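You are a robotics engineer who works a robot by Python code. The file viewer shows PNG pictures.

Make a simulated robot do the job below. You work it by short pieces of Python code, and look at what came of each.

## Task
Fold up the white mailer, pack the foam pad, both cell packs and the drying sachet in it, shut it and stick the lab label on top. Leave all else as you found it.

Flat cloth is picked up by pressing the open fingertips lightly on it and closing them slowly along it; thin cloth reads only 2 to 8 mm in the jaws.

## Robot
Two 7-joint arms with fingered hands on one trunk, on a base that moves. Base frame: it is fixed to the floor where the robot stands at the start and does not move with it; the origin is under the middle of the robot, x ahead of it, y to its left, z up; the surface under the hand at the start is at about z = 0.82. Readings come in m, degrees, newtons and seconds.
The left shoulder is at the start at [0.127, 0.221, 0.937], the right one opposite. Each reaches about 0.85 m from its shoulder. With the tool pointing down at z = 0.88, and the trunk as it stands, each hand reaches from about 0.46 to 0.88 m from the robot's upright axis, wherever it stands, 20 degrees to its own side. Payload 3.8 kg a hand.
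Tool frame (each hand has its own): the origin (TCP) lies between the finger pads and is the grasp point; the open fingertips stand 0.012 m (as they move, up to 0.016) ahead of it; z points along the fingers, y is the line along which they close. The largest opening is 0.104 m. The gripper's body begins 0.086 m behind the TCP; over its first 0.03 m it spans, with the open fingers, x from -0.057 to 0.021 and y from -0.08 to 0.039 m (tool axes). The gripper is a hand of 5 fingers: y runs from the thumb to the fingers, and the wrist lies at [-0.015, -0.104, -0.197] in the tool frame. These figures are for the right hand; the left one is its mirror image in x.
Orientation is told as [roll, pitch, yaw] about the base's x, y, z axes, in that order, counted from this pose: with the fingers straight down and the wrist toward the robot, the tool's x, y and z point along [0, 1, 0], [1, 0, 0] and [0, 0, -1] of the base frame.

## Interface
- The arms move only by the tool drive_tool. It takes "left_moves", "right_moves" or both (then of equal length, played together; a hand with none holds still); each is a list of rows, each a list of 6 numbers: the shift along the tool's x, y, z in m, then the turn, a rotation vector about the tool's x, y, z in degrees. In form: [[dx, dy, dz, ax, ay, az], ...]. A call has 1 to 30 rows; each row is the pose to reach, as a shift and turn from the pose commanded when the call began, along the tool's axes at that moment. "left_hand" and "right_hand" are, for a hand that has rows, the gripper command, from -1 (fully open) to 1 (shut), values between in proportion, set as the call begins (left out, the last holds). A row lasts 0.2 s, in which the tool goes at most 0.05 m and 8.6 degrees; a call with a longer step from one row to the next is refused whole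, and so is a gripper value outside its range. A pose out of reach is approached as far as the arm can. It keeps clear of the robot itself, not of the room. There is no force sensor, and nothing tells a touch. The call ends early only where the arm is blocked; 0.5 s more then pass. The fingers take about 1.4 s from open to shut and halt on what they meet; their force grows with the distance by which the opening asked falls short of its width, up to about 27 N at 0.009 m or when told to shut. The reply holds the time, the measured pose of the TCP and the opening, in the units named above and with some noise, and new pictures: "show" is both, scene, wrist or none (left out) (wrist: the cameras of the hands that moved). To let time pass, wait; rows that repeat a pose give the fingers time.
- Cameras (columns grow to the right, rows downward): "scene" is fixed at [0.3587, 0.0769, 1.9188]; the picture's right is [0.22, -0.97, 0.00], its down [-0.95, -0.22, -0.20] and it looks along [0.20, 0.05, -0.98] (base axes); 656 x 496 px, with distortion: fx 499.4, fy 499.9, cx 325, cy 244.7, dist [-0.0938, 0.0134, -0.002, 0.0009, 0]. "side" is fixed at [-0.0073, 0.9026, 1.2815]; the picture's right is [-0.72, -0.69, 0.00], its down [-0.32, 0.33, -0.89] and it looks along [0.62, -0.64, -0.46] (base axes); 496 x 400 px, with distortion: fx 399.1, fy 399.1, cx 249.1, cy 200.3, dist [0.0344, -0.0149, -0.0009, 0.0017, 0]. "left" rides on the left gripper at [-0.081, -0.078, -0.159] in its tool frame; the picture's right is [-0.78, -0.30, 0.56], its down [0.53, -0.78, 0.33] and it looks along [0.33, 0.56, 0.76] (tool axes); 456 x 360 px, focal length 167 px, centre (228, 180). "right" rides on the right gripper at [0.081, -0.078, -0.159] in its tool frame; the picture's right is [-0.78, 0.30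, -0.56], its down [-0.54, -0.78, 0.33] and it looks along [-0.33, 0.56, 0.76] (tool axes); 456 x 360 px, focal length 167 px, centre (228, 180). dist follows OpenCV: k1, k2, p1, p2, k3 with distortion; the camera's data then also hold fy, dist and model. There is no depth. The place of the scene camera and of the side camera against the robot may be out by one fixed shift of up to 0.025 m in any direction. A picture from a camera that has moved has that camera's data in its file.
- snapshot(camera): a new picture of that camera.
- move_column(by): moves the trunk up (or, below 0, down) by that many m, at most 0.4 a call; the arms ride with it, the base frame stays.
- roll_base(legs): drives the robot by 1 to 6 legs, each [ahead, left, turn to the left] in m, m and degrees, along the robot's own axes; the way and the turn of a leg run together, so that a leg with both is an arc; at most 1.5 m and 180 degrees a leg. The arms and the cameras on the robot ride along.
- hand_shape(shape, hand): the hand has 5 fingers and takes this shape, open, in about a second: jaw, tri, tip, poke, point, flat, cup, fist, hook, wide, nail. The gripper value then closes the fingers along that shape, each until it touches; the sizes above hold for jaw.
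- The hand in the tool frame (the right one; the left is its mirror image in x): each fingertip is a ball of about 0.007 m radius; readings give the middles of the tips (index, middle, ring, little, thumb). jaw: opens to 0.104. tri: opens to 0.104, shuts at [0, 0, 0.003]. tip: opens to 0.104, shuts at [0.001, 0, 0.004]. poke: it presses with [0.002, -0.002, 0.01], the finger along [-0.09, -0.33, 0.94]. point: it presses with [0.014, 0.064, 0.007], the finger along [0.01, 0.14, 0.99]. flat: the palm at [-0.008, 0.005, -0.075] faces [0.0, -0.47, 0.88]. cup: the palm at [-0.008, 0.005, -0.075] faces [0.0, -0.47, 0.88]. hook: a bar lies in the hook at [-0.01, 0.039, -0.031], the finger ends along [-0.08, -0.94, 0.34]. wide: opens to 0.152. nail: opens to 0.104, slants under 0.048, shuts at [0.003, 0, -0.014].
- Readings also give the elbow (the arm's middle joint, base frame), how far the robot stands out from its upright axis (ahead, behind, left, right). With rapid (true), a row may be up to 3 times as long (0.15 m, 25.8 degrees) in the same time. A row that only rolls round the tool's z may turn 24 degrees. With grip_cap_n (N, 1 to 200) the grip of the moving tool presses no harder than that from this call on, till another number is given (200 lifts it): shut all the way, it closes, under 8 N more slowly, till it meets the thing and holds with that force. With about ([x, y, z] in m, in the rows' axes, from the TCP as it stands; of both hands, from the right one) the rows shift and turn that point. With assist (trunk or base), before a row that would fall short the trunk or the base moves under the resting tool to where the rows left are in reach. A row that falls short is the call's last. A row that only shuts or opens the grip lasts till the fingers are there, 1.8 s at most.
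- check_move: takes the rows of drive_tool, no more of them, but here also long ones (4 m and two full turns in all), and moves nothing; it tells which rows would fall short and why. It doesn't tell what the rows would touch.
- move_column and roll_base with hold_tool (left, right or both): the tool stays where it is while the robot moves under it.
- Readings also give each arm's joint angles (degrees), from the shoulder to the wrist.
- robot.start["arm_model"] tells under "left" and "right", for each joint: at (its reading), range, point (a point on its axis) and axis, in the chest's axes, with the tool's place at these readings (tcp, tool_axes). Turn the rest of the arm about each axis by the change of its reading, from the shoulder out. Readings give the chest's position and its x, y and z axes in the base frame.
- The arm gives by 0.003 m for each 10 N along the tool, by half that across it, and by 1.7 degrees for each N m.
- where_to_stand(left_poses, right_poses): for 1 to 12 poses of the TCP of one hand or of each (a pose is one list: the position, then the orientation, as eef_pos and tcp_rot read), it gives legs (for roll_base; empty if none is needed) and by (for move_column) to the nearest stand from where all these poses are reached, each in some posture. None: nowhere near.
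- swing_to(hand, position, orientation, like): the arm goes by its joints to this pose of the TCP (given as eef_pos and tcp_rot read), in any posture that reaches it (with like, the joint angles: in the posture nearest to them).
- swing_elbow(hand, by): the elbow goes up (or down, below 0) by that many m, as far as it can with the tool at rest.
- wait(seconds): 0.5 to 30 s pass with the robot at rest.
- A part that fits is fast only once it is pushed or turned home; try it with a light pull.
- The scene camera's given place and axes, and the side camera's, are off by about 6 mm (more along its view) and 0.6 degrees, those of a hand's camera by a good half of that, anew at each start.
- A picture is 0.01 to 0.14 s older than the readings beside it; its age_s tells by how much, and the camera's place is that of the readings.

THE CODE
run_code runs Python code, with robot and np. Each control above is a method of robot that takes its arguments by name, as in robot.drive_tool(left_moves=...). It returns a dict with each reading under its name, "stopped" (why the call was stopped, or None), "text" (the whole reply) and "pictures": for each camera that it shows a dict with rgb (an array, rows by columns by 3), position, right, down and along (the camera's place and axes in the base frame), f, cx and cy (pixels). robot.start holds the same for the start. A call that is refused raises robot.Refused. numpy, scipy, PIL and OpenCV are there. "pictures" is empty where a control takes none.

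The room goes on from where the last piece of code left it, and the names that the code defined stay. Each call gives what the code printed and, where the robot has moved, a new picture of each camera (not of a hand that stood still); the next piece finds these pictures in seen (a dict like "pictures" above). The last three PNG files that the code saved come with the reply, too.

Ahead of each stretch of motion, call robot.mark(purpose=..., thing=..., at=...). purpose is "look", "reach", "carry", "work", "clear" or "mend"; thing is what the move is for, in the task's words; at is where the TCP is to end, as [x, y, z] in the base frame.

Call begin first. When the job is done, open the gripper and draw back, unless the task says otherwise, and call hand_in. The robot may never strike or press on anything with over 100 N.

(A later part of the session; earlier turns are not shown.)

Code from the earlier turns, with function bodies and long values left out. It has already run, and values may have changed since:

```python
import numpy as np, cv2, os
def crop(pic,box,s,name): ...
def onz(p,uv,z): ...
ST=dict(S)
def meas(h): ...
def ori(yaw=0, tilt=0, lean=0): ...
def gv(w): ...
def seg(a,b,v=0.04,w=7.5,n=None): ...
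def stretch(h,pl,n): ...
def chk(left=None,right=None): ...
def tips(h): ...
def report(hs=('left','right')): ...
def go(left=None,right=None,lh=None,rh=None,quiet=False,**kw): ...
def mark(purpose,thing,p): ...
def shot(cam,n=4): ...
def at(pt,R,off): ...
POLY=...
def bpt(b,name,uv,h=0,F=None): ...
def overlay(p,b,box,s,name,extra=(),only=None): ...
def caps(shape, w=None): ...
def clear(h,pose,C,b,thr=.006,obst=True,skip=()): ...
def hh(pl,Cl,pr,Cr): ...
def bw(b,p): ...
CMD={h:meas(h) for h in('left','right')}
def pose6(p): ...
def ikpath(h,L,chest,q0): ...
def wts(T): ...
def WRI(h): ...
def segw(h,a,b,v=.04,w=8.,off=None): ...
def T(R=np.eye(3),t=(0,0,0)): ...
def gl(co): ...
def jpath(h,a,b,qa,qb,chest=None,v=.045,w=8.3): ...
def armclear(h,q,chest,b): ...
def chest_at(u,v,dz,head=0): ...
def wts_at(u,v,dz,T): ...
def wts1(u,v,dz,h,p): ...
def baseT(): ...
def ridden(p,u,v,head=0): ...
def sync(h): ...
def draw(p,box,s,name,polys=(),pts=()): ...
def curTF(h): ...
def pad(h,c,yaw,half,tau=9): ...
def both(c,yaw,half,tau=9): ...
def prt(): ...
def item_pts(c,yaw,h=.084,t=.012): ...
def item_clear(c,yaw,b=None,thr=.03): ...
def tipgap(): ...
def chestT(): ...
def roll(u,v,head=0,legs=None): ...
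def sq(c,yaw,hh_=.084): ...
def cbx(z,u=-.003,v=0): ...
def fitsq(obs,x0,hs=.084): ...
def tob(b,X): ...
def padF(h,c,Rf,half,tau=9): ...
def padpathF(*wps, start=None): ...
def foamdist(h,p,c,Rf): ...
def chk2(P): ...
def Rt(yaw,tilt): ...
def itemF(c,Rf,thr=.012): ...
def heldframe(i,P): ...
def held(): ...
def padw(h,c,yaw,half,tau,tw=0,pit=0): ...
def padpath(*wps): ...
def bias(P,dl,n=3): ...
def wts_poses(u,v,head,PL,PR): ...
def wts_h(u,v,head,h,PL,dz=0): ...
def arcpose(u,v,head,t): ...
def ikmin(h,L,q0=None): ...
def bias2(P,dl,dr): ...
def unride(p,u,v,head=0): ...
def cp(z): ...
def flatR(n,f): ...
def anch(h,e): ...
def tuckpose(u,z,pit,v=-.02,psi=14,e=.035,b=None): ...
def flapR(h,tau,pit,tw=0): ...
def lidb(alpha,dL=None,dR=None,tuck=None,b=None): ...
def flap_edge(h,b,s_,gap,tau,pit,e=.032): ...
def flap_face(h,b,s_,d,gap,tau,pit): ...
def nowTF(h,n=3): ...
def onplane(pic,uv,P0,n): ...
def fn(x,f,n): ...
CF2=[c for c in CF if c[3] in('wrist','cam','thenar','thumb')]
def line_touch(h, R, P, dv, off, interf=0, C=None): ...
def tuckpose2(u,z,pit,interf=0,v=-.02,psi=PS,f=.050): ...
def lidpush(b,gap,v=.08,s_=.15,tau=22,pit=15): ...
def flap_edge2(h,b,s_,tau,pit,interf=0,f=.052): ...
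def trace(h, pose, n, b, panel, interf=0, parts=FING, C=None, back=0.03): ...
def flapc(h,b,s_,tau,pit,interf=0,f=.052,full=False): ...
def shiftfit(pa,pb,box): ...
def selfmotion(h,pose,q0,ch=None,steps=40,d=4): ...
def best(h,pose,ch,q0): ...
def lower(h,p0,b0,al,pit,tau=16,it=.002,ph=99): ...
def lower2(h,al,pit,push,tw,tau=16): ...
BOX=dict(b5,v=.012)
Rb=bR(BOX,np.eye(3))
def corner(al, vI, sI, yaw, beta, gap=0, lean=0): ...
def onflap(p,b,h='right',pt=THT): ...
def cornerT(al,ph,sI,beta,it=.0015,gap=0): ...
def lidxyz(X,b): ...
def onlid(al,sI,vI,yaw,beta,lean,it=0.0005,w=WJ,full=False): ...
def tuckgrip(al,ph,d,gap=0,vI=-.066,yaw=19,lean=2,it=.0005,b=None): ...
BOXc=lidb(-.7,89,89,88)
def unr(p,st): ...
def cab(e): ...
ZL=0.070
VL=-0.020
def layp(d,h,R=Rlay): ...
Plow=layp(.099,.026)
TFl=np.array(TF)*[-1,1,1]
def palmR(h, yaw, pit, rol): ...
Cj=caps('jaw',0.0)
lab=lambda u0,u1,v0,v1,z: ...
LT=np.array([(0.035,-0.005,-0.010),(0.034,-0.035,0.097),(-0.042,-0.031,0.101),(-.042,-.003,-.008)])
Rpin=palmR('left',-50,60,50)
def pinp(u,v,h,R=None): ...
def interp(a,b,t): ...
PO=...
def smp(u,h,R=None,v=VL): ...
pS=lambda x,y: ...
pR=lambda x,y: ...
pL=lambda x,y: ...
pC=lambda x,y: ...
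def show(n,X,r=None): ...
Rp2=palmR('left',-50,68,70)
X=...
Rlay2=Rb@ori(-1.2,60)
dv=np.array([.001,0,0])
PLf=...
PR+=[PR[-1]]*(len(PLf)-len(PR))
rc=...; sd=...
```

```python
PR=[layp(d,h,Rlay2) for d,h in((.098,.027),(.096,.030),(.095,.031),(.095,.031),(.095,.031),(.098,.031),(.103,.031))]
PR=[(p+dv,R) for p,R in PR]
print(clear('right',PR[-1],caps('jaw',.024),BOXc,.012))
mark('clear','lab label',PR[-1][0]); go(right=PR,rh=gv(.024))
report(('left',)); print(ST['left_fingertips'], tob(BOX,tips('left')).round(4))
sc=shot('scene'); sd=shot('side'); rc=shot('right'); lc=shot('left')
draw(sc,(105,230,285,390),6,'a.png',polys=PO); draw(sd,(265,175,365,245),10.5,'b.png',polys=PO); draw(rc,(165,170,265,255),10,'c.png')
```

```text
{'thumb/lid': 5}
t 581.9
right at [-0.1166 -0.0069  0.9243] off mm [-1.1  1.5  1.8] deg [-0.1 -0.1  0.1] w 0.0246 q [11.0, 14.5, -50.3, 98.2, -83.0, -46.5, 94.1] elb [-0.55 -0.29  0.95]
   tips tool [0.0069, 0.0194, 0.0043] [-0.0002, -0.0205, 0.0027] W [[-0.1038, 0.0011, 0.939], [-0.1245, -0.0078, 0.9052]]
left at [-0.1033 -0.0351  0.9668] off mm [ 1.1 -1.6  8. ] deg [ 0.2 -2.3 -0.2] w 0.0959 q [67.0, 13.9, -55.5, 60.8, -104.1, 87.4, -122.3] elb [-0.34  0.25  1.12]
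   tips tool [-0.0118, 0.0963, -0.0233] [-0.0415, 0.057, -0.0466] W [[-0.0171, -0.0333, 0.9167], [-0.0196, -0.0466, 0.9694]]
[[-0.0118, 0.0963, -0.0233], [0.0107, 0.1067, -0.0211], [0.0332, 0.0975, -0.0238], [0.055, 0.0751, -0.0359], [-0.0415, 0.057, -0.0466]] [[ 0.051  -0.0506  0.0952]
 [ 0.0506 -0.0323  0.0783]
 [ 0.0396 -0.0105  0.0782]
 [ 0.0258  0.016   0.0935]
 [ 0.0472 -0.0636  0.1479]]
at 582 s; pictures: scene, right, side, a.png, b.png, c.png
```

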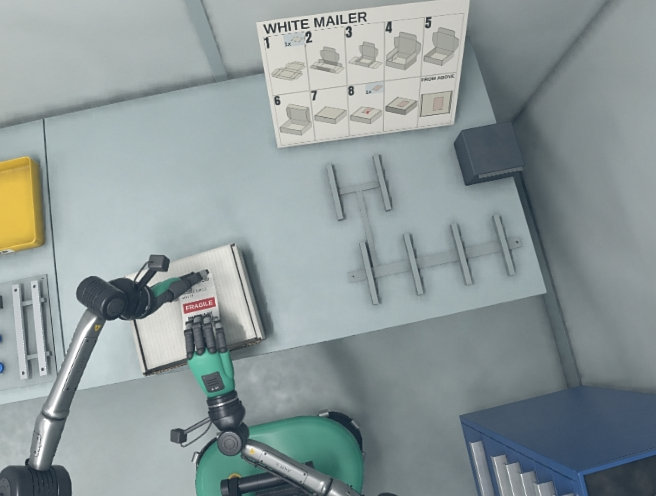

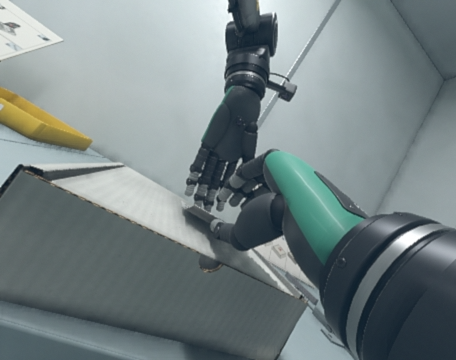

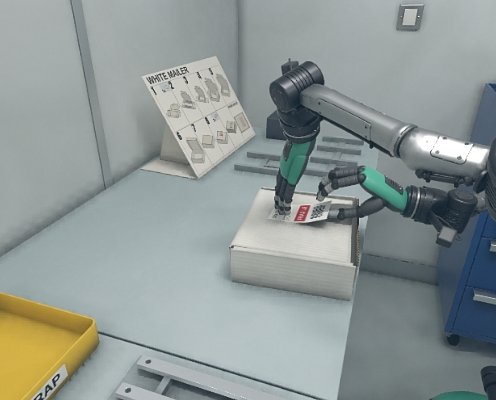

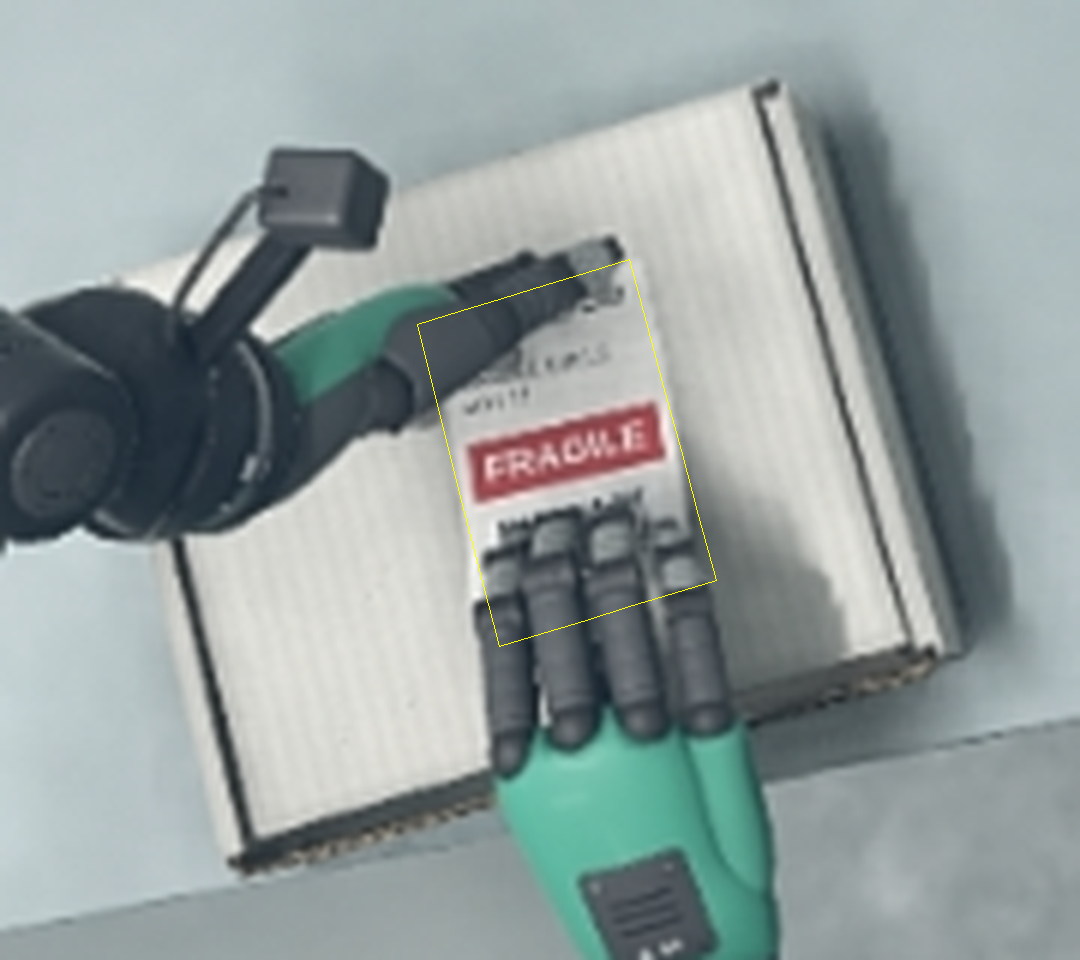

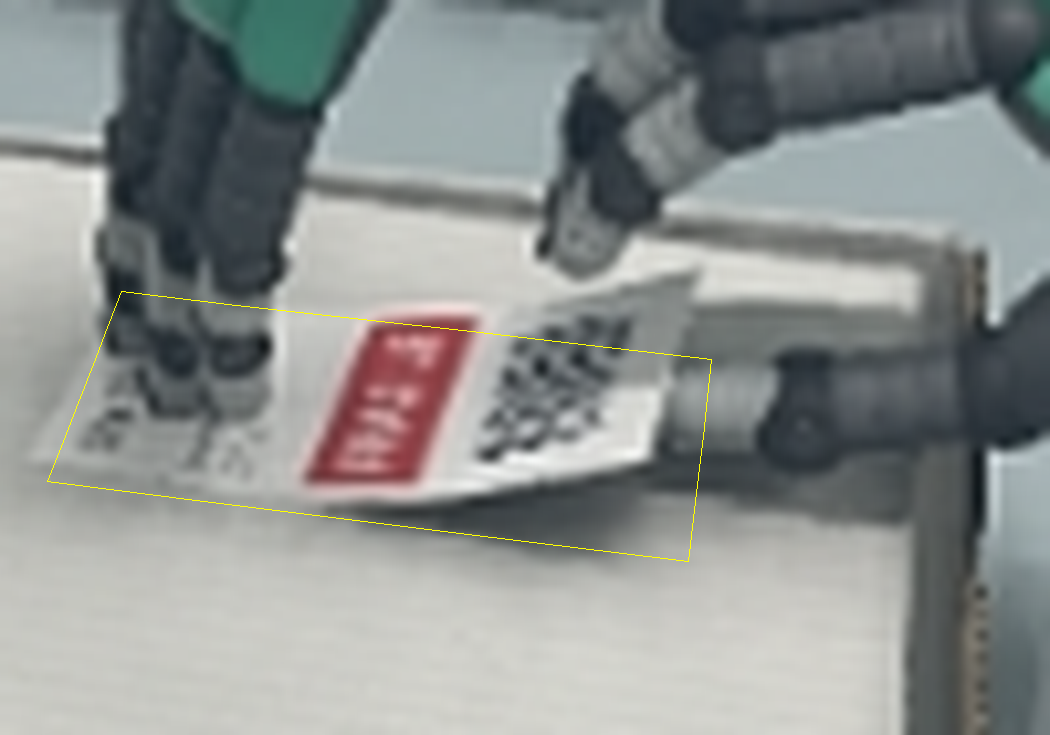

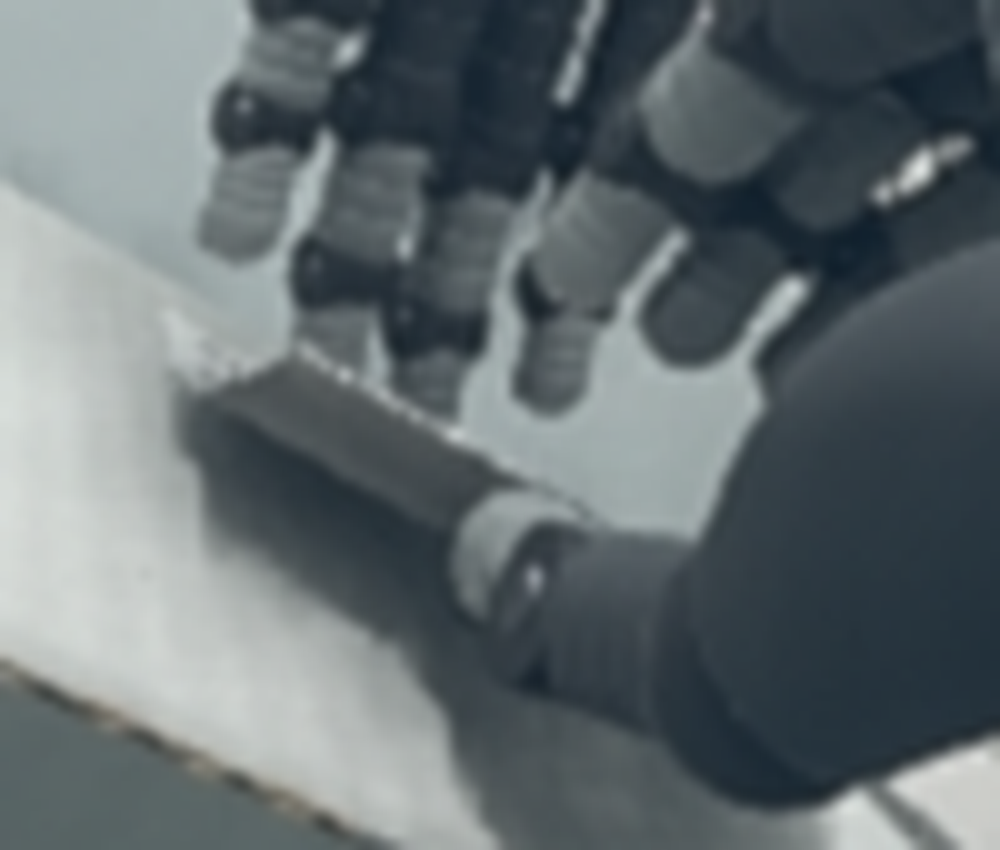

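```python
print('t',ST['time']); report()
for h in ('left','right'): print(h,'CMD box',tob(BOX,CMD[h][0]).round(4)); print(tob(BOX,tips(h)).round(4))
sc=shot('scene',8); sd=shot('side',8); rc=shot('right',8)
LID=[lab(-.099,.101,-.114,.114,ZL)]
draw(sc,(105,230,285,390),6,'a.png',polys=LID); draw(sd,(215,170,385,310),6,'b.png',polys=LID); crop(rc,(0,130,330,360),3.2,'c.png')
```

```text
t 581.9
left at [-0.1033 -0.0351  0.9668] off mm [ 1.1 -1.6  8. ] deg [ 0.2 -2.3 -0.2] w 0.0959 q [67.0, 13.9, -55.5, 60.8, -104.1, 87.4, -122.3] elb [-0.34  0.25  1.12]
   tips tool [-0.0118, 0.0963, -0.0233] [-0.0415, 0.057, -0.0466] W [[-0.0171, -0.0333, 0.9167], [-0.0196, -0.0466, 0.9694]]
right at [-0.1166 -0.0069  0.9243] off mm [-1.1  1.5  1.8] deg [-0.1 -0.1  0.1] w 0.0246 q [11.0, 14.5, -50.3, 98.2, -83.0, -46.5, 94.1] elb [-0.55 -0.29  0.95]
   tips tool [0.0069, 0.0194, 0.0043] [-0.0002, -0.0205, 0.0027] W [[-0.1038, 0.0011, 0.939], [-0.1245, -0.0078, 0.9052]]
left CMD box [-0.0359 -0.0421  0.1373]
[[ 0.051  -0.0506  0.0952]
 [ 0.0506 -0.0323  0.0783]
 [ 0.0396 -0.0105  0.0782]
 [ 0.0258  0.016   0.0935]
 [ 0.0472 -0.0636  0.1479]]
right CMD box [-0.0445 -0.0161  0.101 ]
[[-0.0319 -0.0078  0.1175]
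 [-0.0335 -0.0256  0.1172]
 [-0.0365 -0.0424  0.119 ]
 [-0.0462 -0.0575  0.1267]
 [-0.0533 -0.0146  0.0837]]
at 582 s; pictures: a.png, b.png, c.png
```

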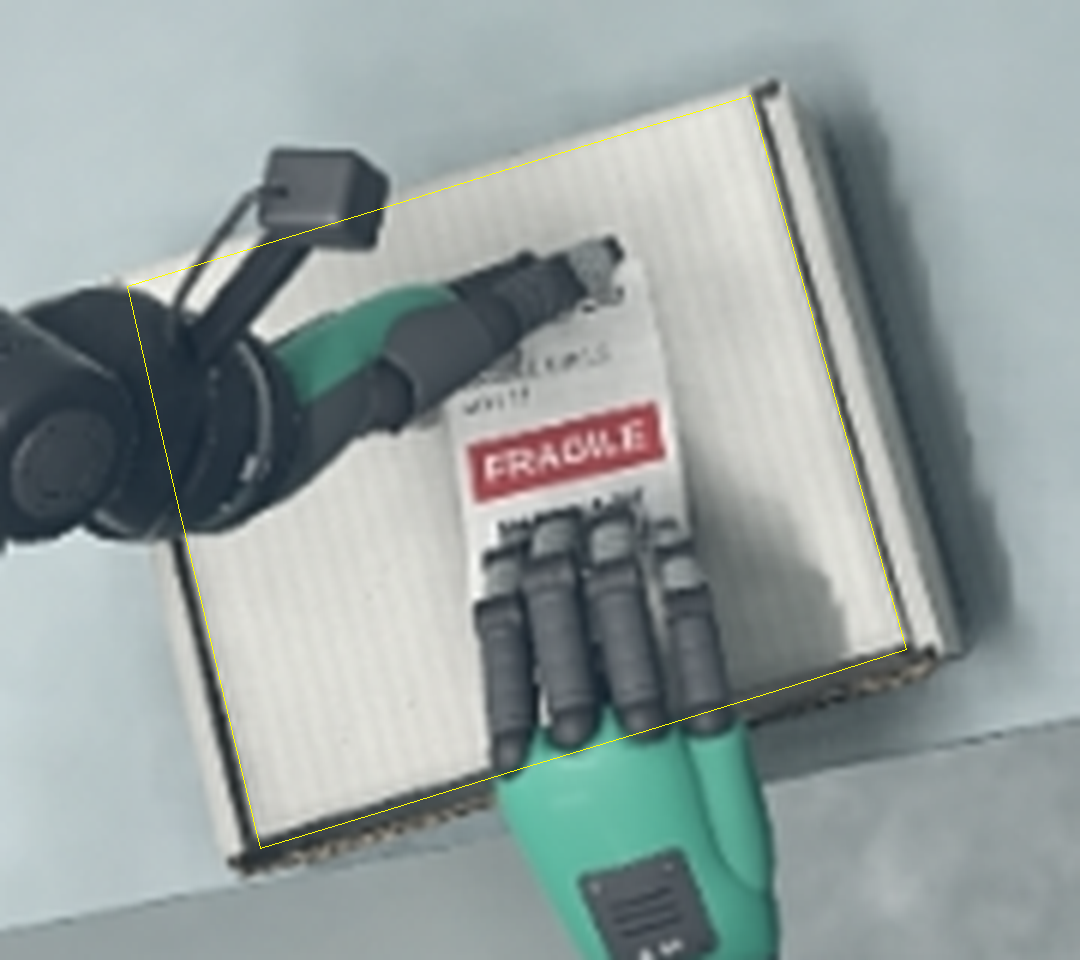

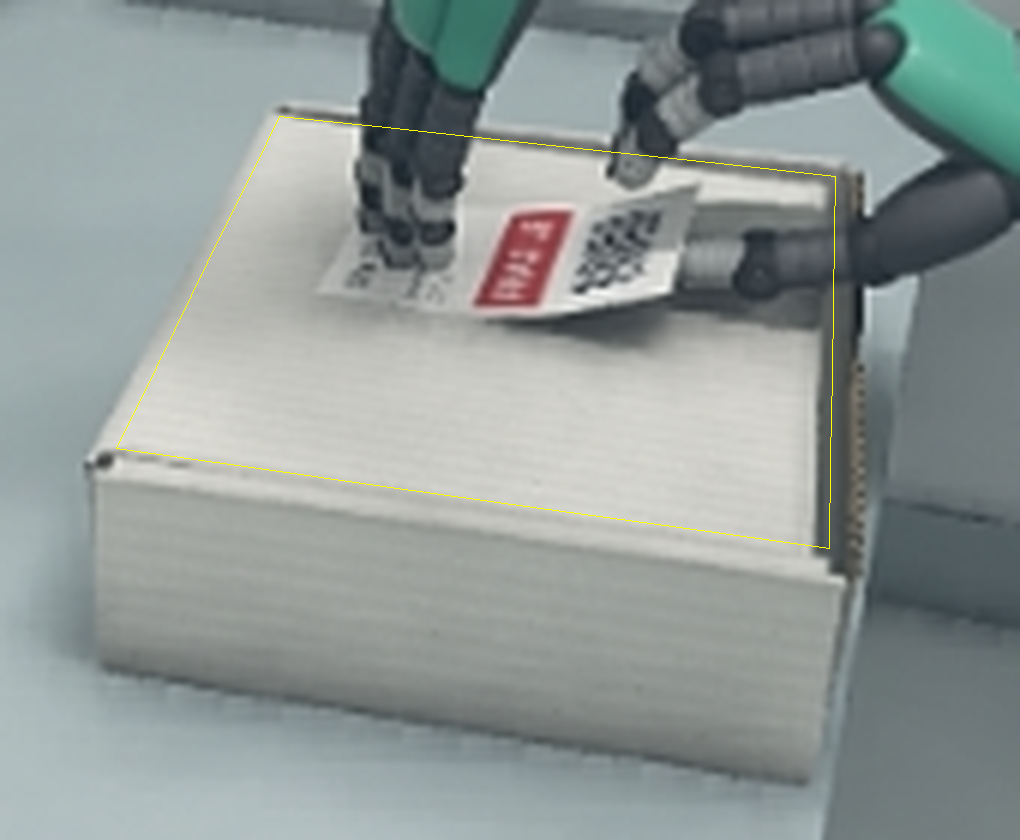

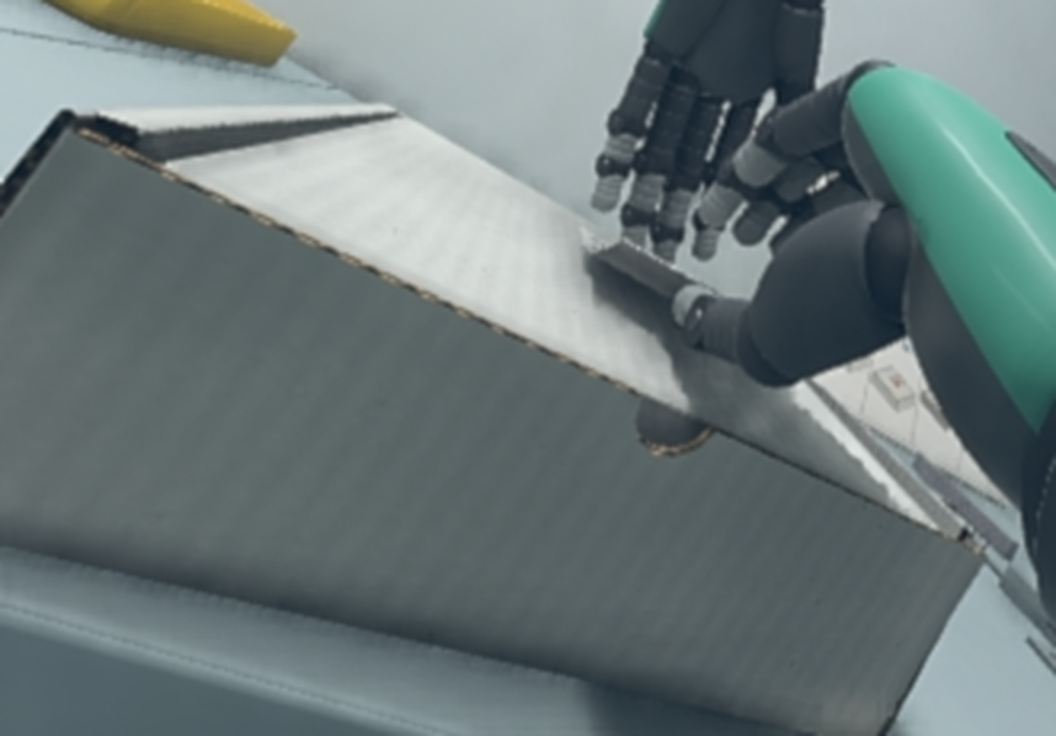

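```python
PR=[layp(d,h,Rb@ori(-1.2,t)) for d,h,t in((.108,.032,60),(.116,.032,60),(.126,.033,60),(.137,.035,59),(.147,.039,57),(.154,.045,55))]
PR=[(p+dv,R) for p,R in PR]
PLf=[pinp(u,VL,h,Rp2) for u,h in((.040,-.010),(.037,-.010),(.033,-.0095),(.029,-.009),(.026,-.0085),(.024,-.008))]
print([clear('right',p,caps('jaw',.024),BOXc,.010) for p in PR])
if chk2({'left':PLf,'right':PR}):
    mark('clear','lab label',PR[-1][0]); go(left=PLf,right=PR)
    print(ST['left_fingertips'], tob(BOX,tips('left')).round(4))
    sc=shot('scene',6); sd=shot('side',6); rc=shot('right',6)
    draw(sc,(105,230,285,390),6,'a.png',polys=LID+PO); draw(sd,(215,170,385,310),6,'b.png',polys=LID); crop(rc,(60,130,330,330),4,'c.png')
```

```text
[{'thumb/lid': 6}, {'thumb/lid': 6, 'thumb/tuck': 9}, {'thumb/F': 9, 'thumb/lid': 7}, {'thumb/lid': 10}, {}, {}]
every row is in reach
t 583.6
left at [-0.1181 -0.0353  0.9659] off mm [ 2.3 -0.3  5.1] deg [ 0.1 -2.2 -0.2] w 0.0959 q [65.3, 16.3, -55.4, 66.6, -103.9, 87.7, -119.6] elb [-0.35  0.27  1.11]
   tips tool [-0.0118, 0.0963, -0.0233] [-0.0415, 0.057, -0.0466] W [[-0.0319, -0.0336, 0.9156], [-0.0344, -0.0468, 0.9684]]
right at [-0.1655 -0.0138  0.9364] off mm [ 0.8 -0.3 -0.1] deg [ 0.  0. -0.] w 0.0246 q [3.1, 17.4, -49.6, 111.7, -74.6, -48.3, 81.2] elb [-0.59 -0.31  0.95]
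   tips tool [0.0069, 0.0194, 0.0043] [-0.0002, -0.0205, 0.0027] W [[-0.1515, -0.0058, 0.9498], [-0.1751, -0.0148, 0.9181]]
[[-0.0118, 0.0963, -0.0233], [0.0119, 0.1117, -0.0258], [0.032, 0.0981, -0.0239], [0.055, 0.0751, -0.0359], [-0.0415, 0.057, -0.0466]] [[ 0.0362 -0.0494  0.0941]
 [ 0.042  -0.0284  0.076 ]
 [ 0.0256 -0.0104  0.0772]
 [ 0.0109  0.0171  0.0923]
 [ 0.0325 -0.0623  0.1469]]
at 584 s; pictures: scene, right, left, side, a.png, b.png, c.png
```

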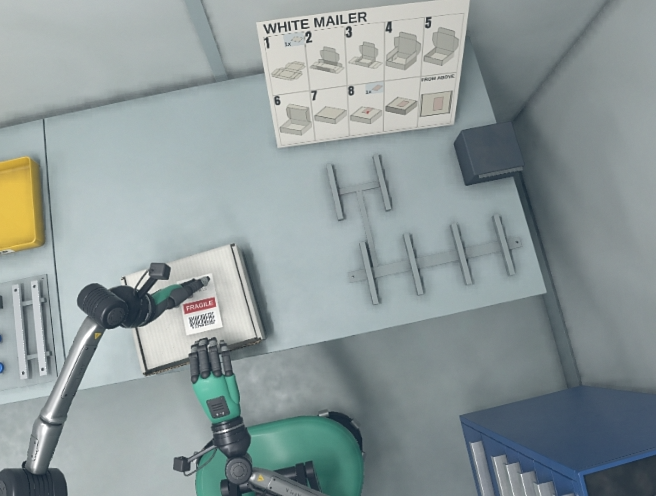

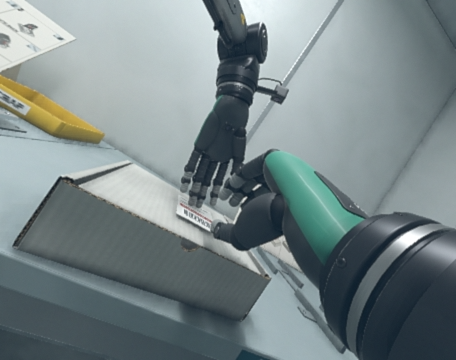

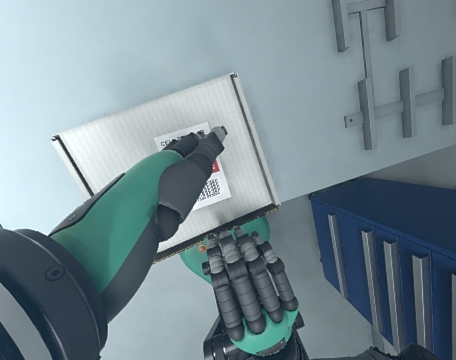

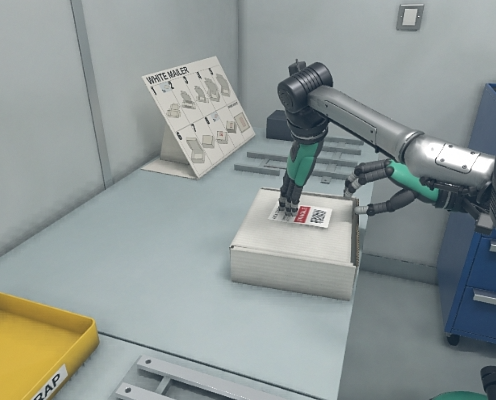

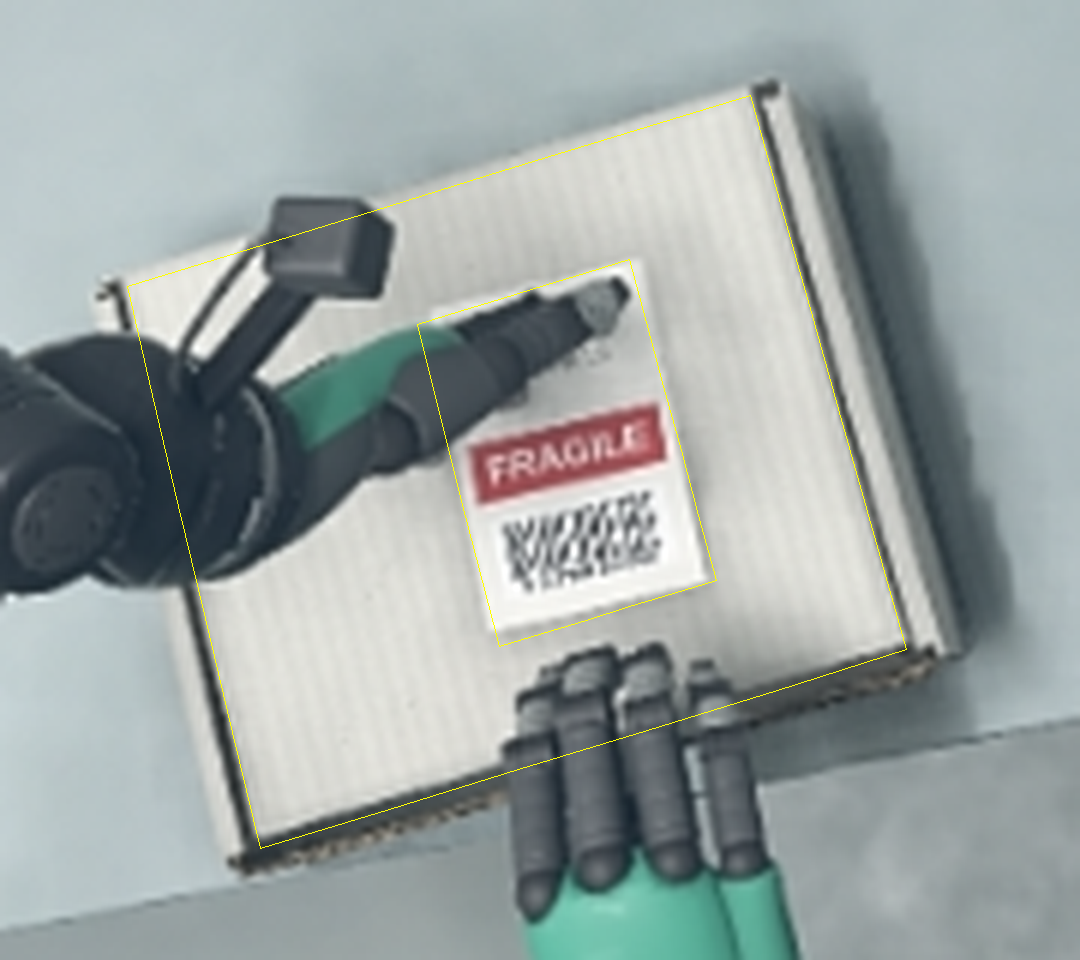

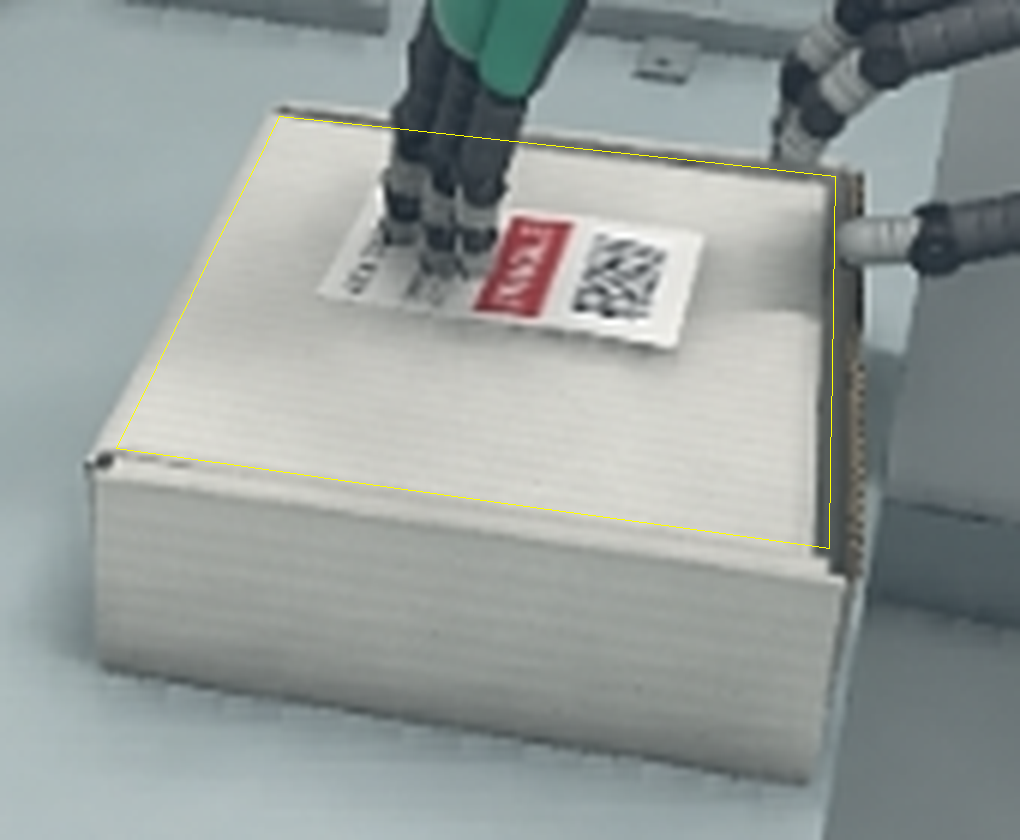

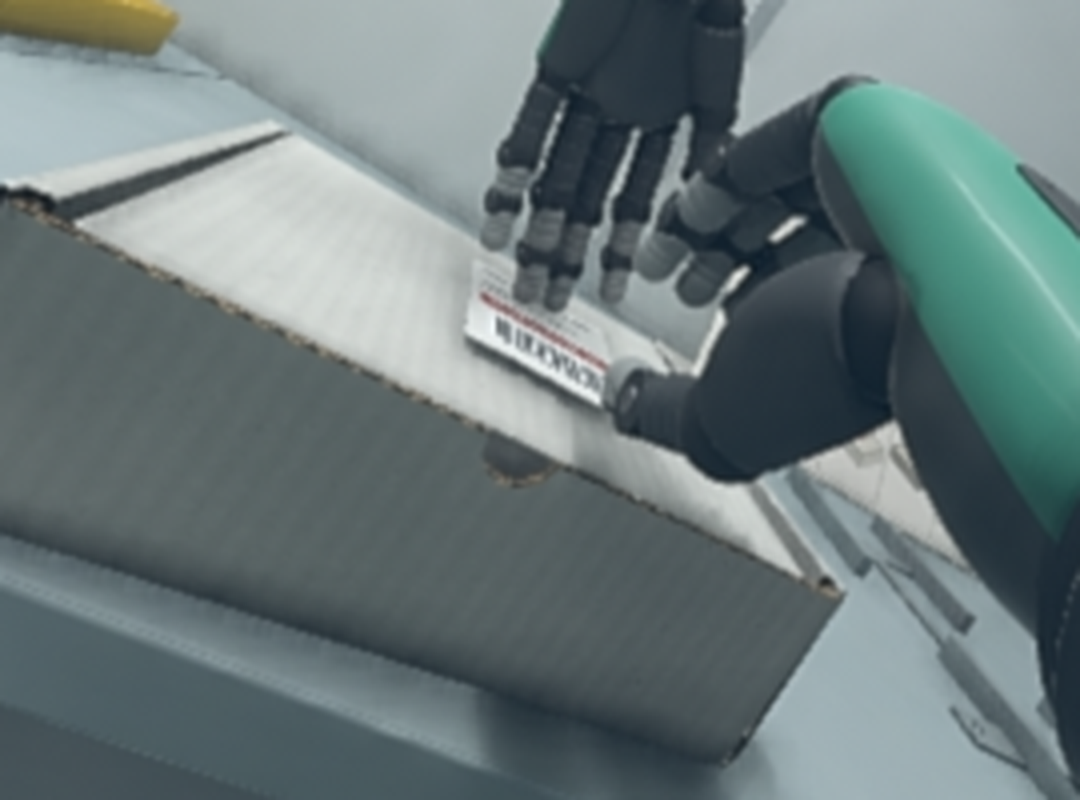

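```python
LC=tob(BOX,np.array([onz(sc,pC(*q),BOX['z']+ZL)[0] for q in((432,312),(640,258),(710,577),(497,632))])); print(LC.round(4),LC.mean(0).round(4))
ax=(LC[0]+LC[1]-LC[2]-LC[3])[:2]; print('skew',np.degrees(np.arctan2(ax[1],ax[0])),np.linalg.norm(ax)/2); ax/=np.linalg.norm(ax); ay=np.array([-ax[1],ax[0]]); Lc=LC.mean(0)[:2]
print(POLY['F'],POLY['B'])
BOXn=dict(BOXc); BOXn['B']=83.7; BOXn['lid']=180+1.2-83.7
overlay(sd,BOXn,(215,170,385,310),6,'b.png',only=('F','B','lid'))
C24=caps('jaw',.024)
for tl in (30,40,50):
    R=Rb@ori(0,tl); p0=at(bpt(BOXn,'F',(0,0),0)*0+bw(BOX,np.array([-.125,-.045,.042])),R,(-.011,.019,.004))
    o=trace('right',p0,-Rb[:,0],BOXn,'F',0.0,C=C24,back=.03); print(tl,tob(BOX,o[0][0]).round(4),clear('right',o[0],C24,BOXn,.012)); chk(right=seg(CMD['right'],(o[0][0]-Rb[:,0]*.02,R))+[o[0]])
```

```text
[[ 0.0603  0.0124  0.07  ]
 [ 0.057  -0.0621  0.07  ]
 [-0.0558 -0.0566  0.07  ]
 [-0.0524  0.018   0.07  ]] [ 0.0023 -0.0221  0.07  ]
skew -2.8314282214731255 0.11292490308689865
[(-0.1015, -0.1225), (-0.17, -0.1225), (-0.17, 0.1225), (-0.1015, 0.1225)] [(0.1015, -0.1225), (0.171, -0.1225), (0.171, 0.1225), (0.1015, 0.1225)]
30 [-0.1103 -0.034   0.036 ] {'thumb/F': 12, 'middle/F': 6, 'index/F': 6, 'little/F': 0, 'ring/F': 4, 'ring/lid': -8, 'middle/lid': -6, 'index/lid': -8, 'little/lid': 0, 'ring/tuck': -8, 'middle/tuck': -7, 'index/tuck': -8, 'little/tuck': -1}
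right every row is in reach
right fingertips at the last pose, as now bent (base frame): [[0.302, 0.292, 0.864], [0.311, 0.278, 0.864], [0.317, 0.263, 0.867], [0.321, 0.247, 0.879], [0.275, 0.27, 0.845]]
40 [-0.1063 -0.034   0.0329] {'thumb/F': 6, 'middle/F': 8, 'index/F': 8, 'little/F': 0, 'ring/F': 6, 'ring/lid': -8, 'middle/lid': -7, 'index/lid': -7, 'little/lid': 1, 'ring/tuck': -8, 'middle/tuck': -6, 'index/tuck': -6, 'little/tuck': 0, 'thumb/table': 12}
right every row is in reach
right fingertips at the last pose, as now bent (base frame): [[0.304, 0.294, 0.864], [0.313, 0.279, 0.864], [0.319, 0.264, 0.867], [0.322, 0.247, 0.877], [0.281, 0.273, 0.839]]
50 [-0.0991 -0.034   0.03  ] {'thumb/base': 7, 'thumb/F': -4, 'ring/F': 8, 'index/F': 7, 'little/F': 0, 'ring/lid': -8, 'middle/lid': -7, 'index/lid': -8, 'little/lid': 0, 'thumb/tuck': 8, 'middle/tuck': -1, 'index/tuck': -6, 'little/tuck': -3, 'ring/tuck': -6, 'thumb/table': 7}
right every row is in reach
right fingertips at the last pose, as now bent (base frame): [[0.309, 0.296, 0.864], [0.317, 0.282, 0.864], [0.323, 0.266, 0.866], [0.324, 0.249, 0.875], [0.29, 0.278, 0.834]]
at 584 s; pictures: scene, side, b.png
```

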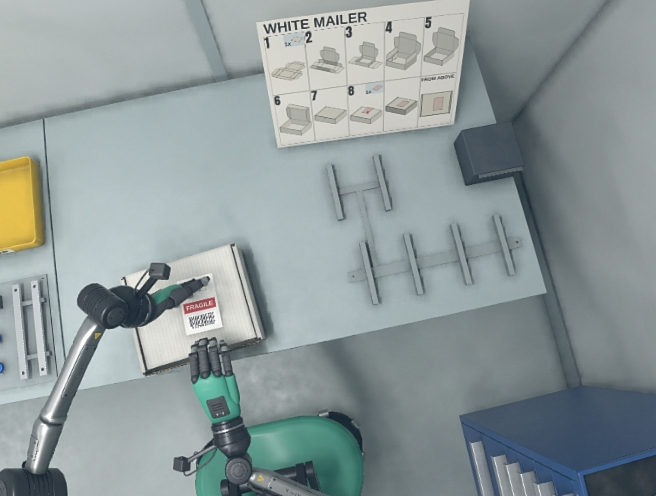

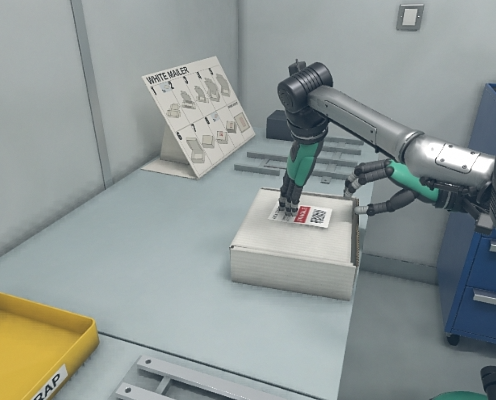

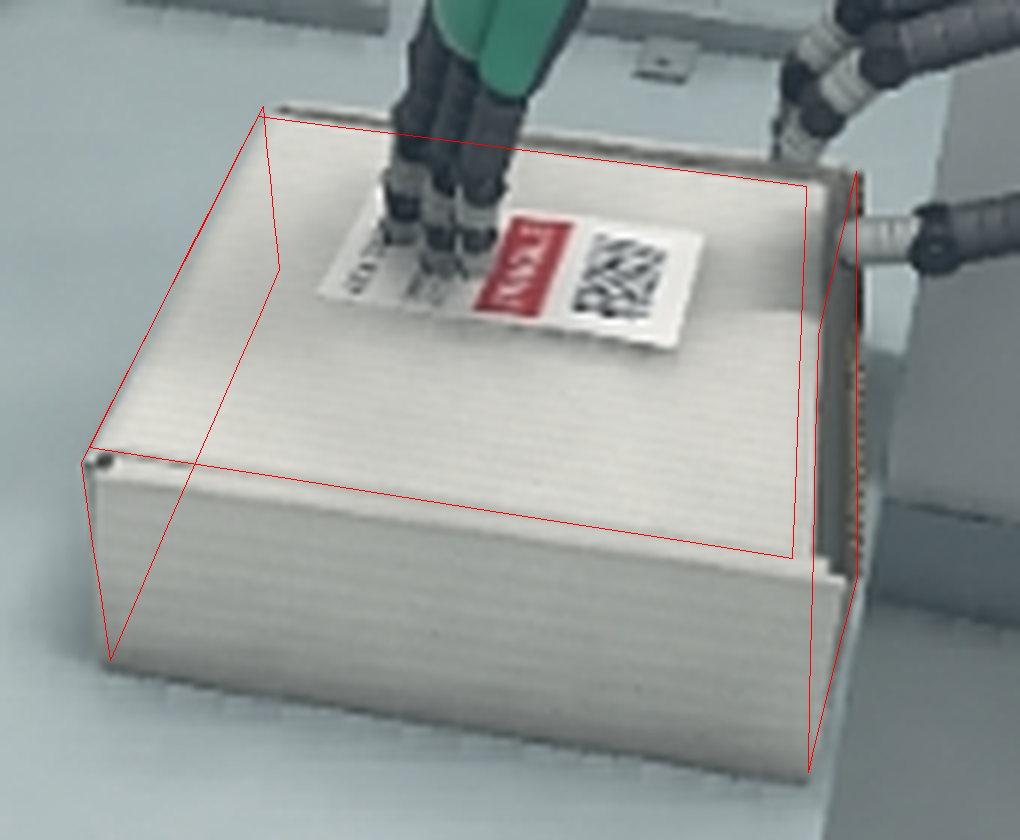

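```python
Rst=Rb@ori(0,52)
p0=at(bw(BOX,np.array([-.15,-.045,.046])),Rst,(-.011,.019,.004))
o=trace('right',p0,Rb[:,0],BOXn,'F',0.0,C=C24,back=.0); Pst=o[0]; print(o[1:],tob(BOX,Pst[0]).round(4),clear('right',Pst,C24,BOXn,.015))
ps=tob(BOX,Pst[0]); c0=tob(BOX,CMD['right'][0])
W_=[(-.118,c0[1]-.003,.115),(-.138,c0[1]-.008,.100),(-.146,ps[1]+.004,.075),(-.146,ps[1],.05),(ps[0]-.010,ps[1],ps[2])]
PR=[(bw(BOX,np.array(w)),interp(CMD['right'],Pst,(i+1)/5)[1]) for i,w in enumerate(W_)]
def lp(s,t,dh=0):
    # s along the label, t across it
    u,v=Lc+ax*s+ay*t; return pinp(u,v,-.0085-.02*(.03-u)+dh,Rp2)
SP=[(.018,-.008),(.010,-.016),(-.002,-.019),(-.014,-.019),(-.026,-.019),(-.038,-.019),(-.049,-.019),(-.055,-.013),(-.055,-.002),(-.055,.009),(-.055,.018)]
PLf=[lp(*s) for s in SP]; PR=stretch('right',PR,8); PR+=[PR[-1]]*(len(PLf)-len(PR))
print([clear('right',p,C24,BOXn,.012) for p in PR[:8]]); print([hh(a,CF2,b,C24)[0] for a,b in zip(PLf,PR)])
if chk2({'left':PLf,'right':PR}):
    mark('work','lab label',PLf[-1][0]); go(left=PLf,right=PR)
    print(ST['left_fingertips'], tob(BOX,tips('left')).round(4))
    sc=shot('scene',6); sd=shot('side',6); lc=shot('left',6)
    LP=[[bw(BOX,x) for x in LC]]
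    draw(sc,(105,230,285,390),6,'a.png',polys=LID+LP); draw(sd,(215,170,385,310),6,'b.png',polys=LID); crop(lc,(60,40,330,290),4,'c.png')
```

```text
(np.str_('middle'), array([-0.116, -0.045,  0.068])) [-0.1312 -0.034   0.0335] {'ring/F': 5, 'middle/F': 0, 'index/F': 3, 'little/F': 14}
[{}, {}, {}, {}, {}, {}, {}, {'middle/F': 10}]
[79, 83, 88, 86, 77, 68, 57, 53, 58, 62, 66]
every row is in reach
t 587.2
left at [-0.2013 -0.0283  0.9639] off mm [-3.7 -4.3  5.2] deg [-0.8 -1.  -0.9] w 0.0959 q [55.5, 27.0, -53.8, 91.4, -103.5, 88.6, -108.6] elb [-0.38  0.32  1.08]
   tips tool [-0.0118, 0.0963, -0.0233] [-0.0415, 0.057, -0.0466] W [[-0.1163, -0.0284, 0.9118], [-0.1178, -0.0408, 0.9648]]
right at [-0.2101 -0.0354  0.8559] off mm [-0.1  0.5  0.9] deg [-0.1 -0.3 -0.1] w 0.0246 q [-2.4, 23.5, -52.8, 106.4, -84.7, -49.7, 96.9] elb [-0.62 -0.34  0.96]
   tips tool [0.0069, 0.0194, 0.0043] [-0.0002, -0.0205, 0.0027] W [[-0.1956, -0.027, 0.8686], [-0.2204, -0.0367, 0.838]]
[[-0.0118, 0.0963, -0.0233], [0.0106, 0.1016, -0.0151], [0.0336, 0.0961, -0.0225], [0.055, 0.0751, -0.0359], [-0.0415, 0.057, -0.0466]] [[-0.0472 -0.0359  0.0903]
 [-0.0553 -0.0202  0.0734]
 [-0.0605  0.004   0.0732]
 [-0.0716  0.0309  0.0883]
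 [-0.0499 -0.0481  0.1433]]
at 587 s; pictures: scene, right, left, side, a.png, b.png, c.png
```

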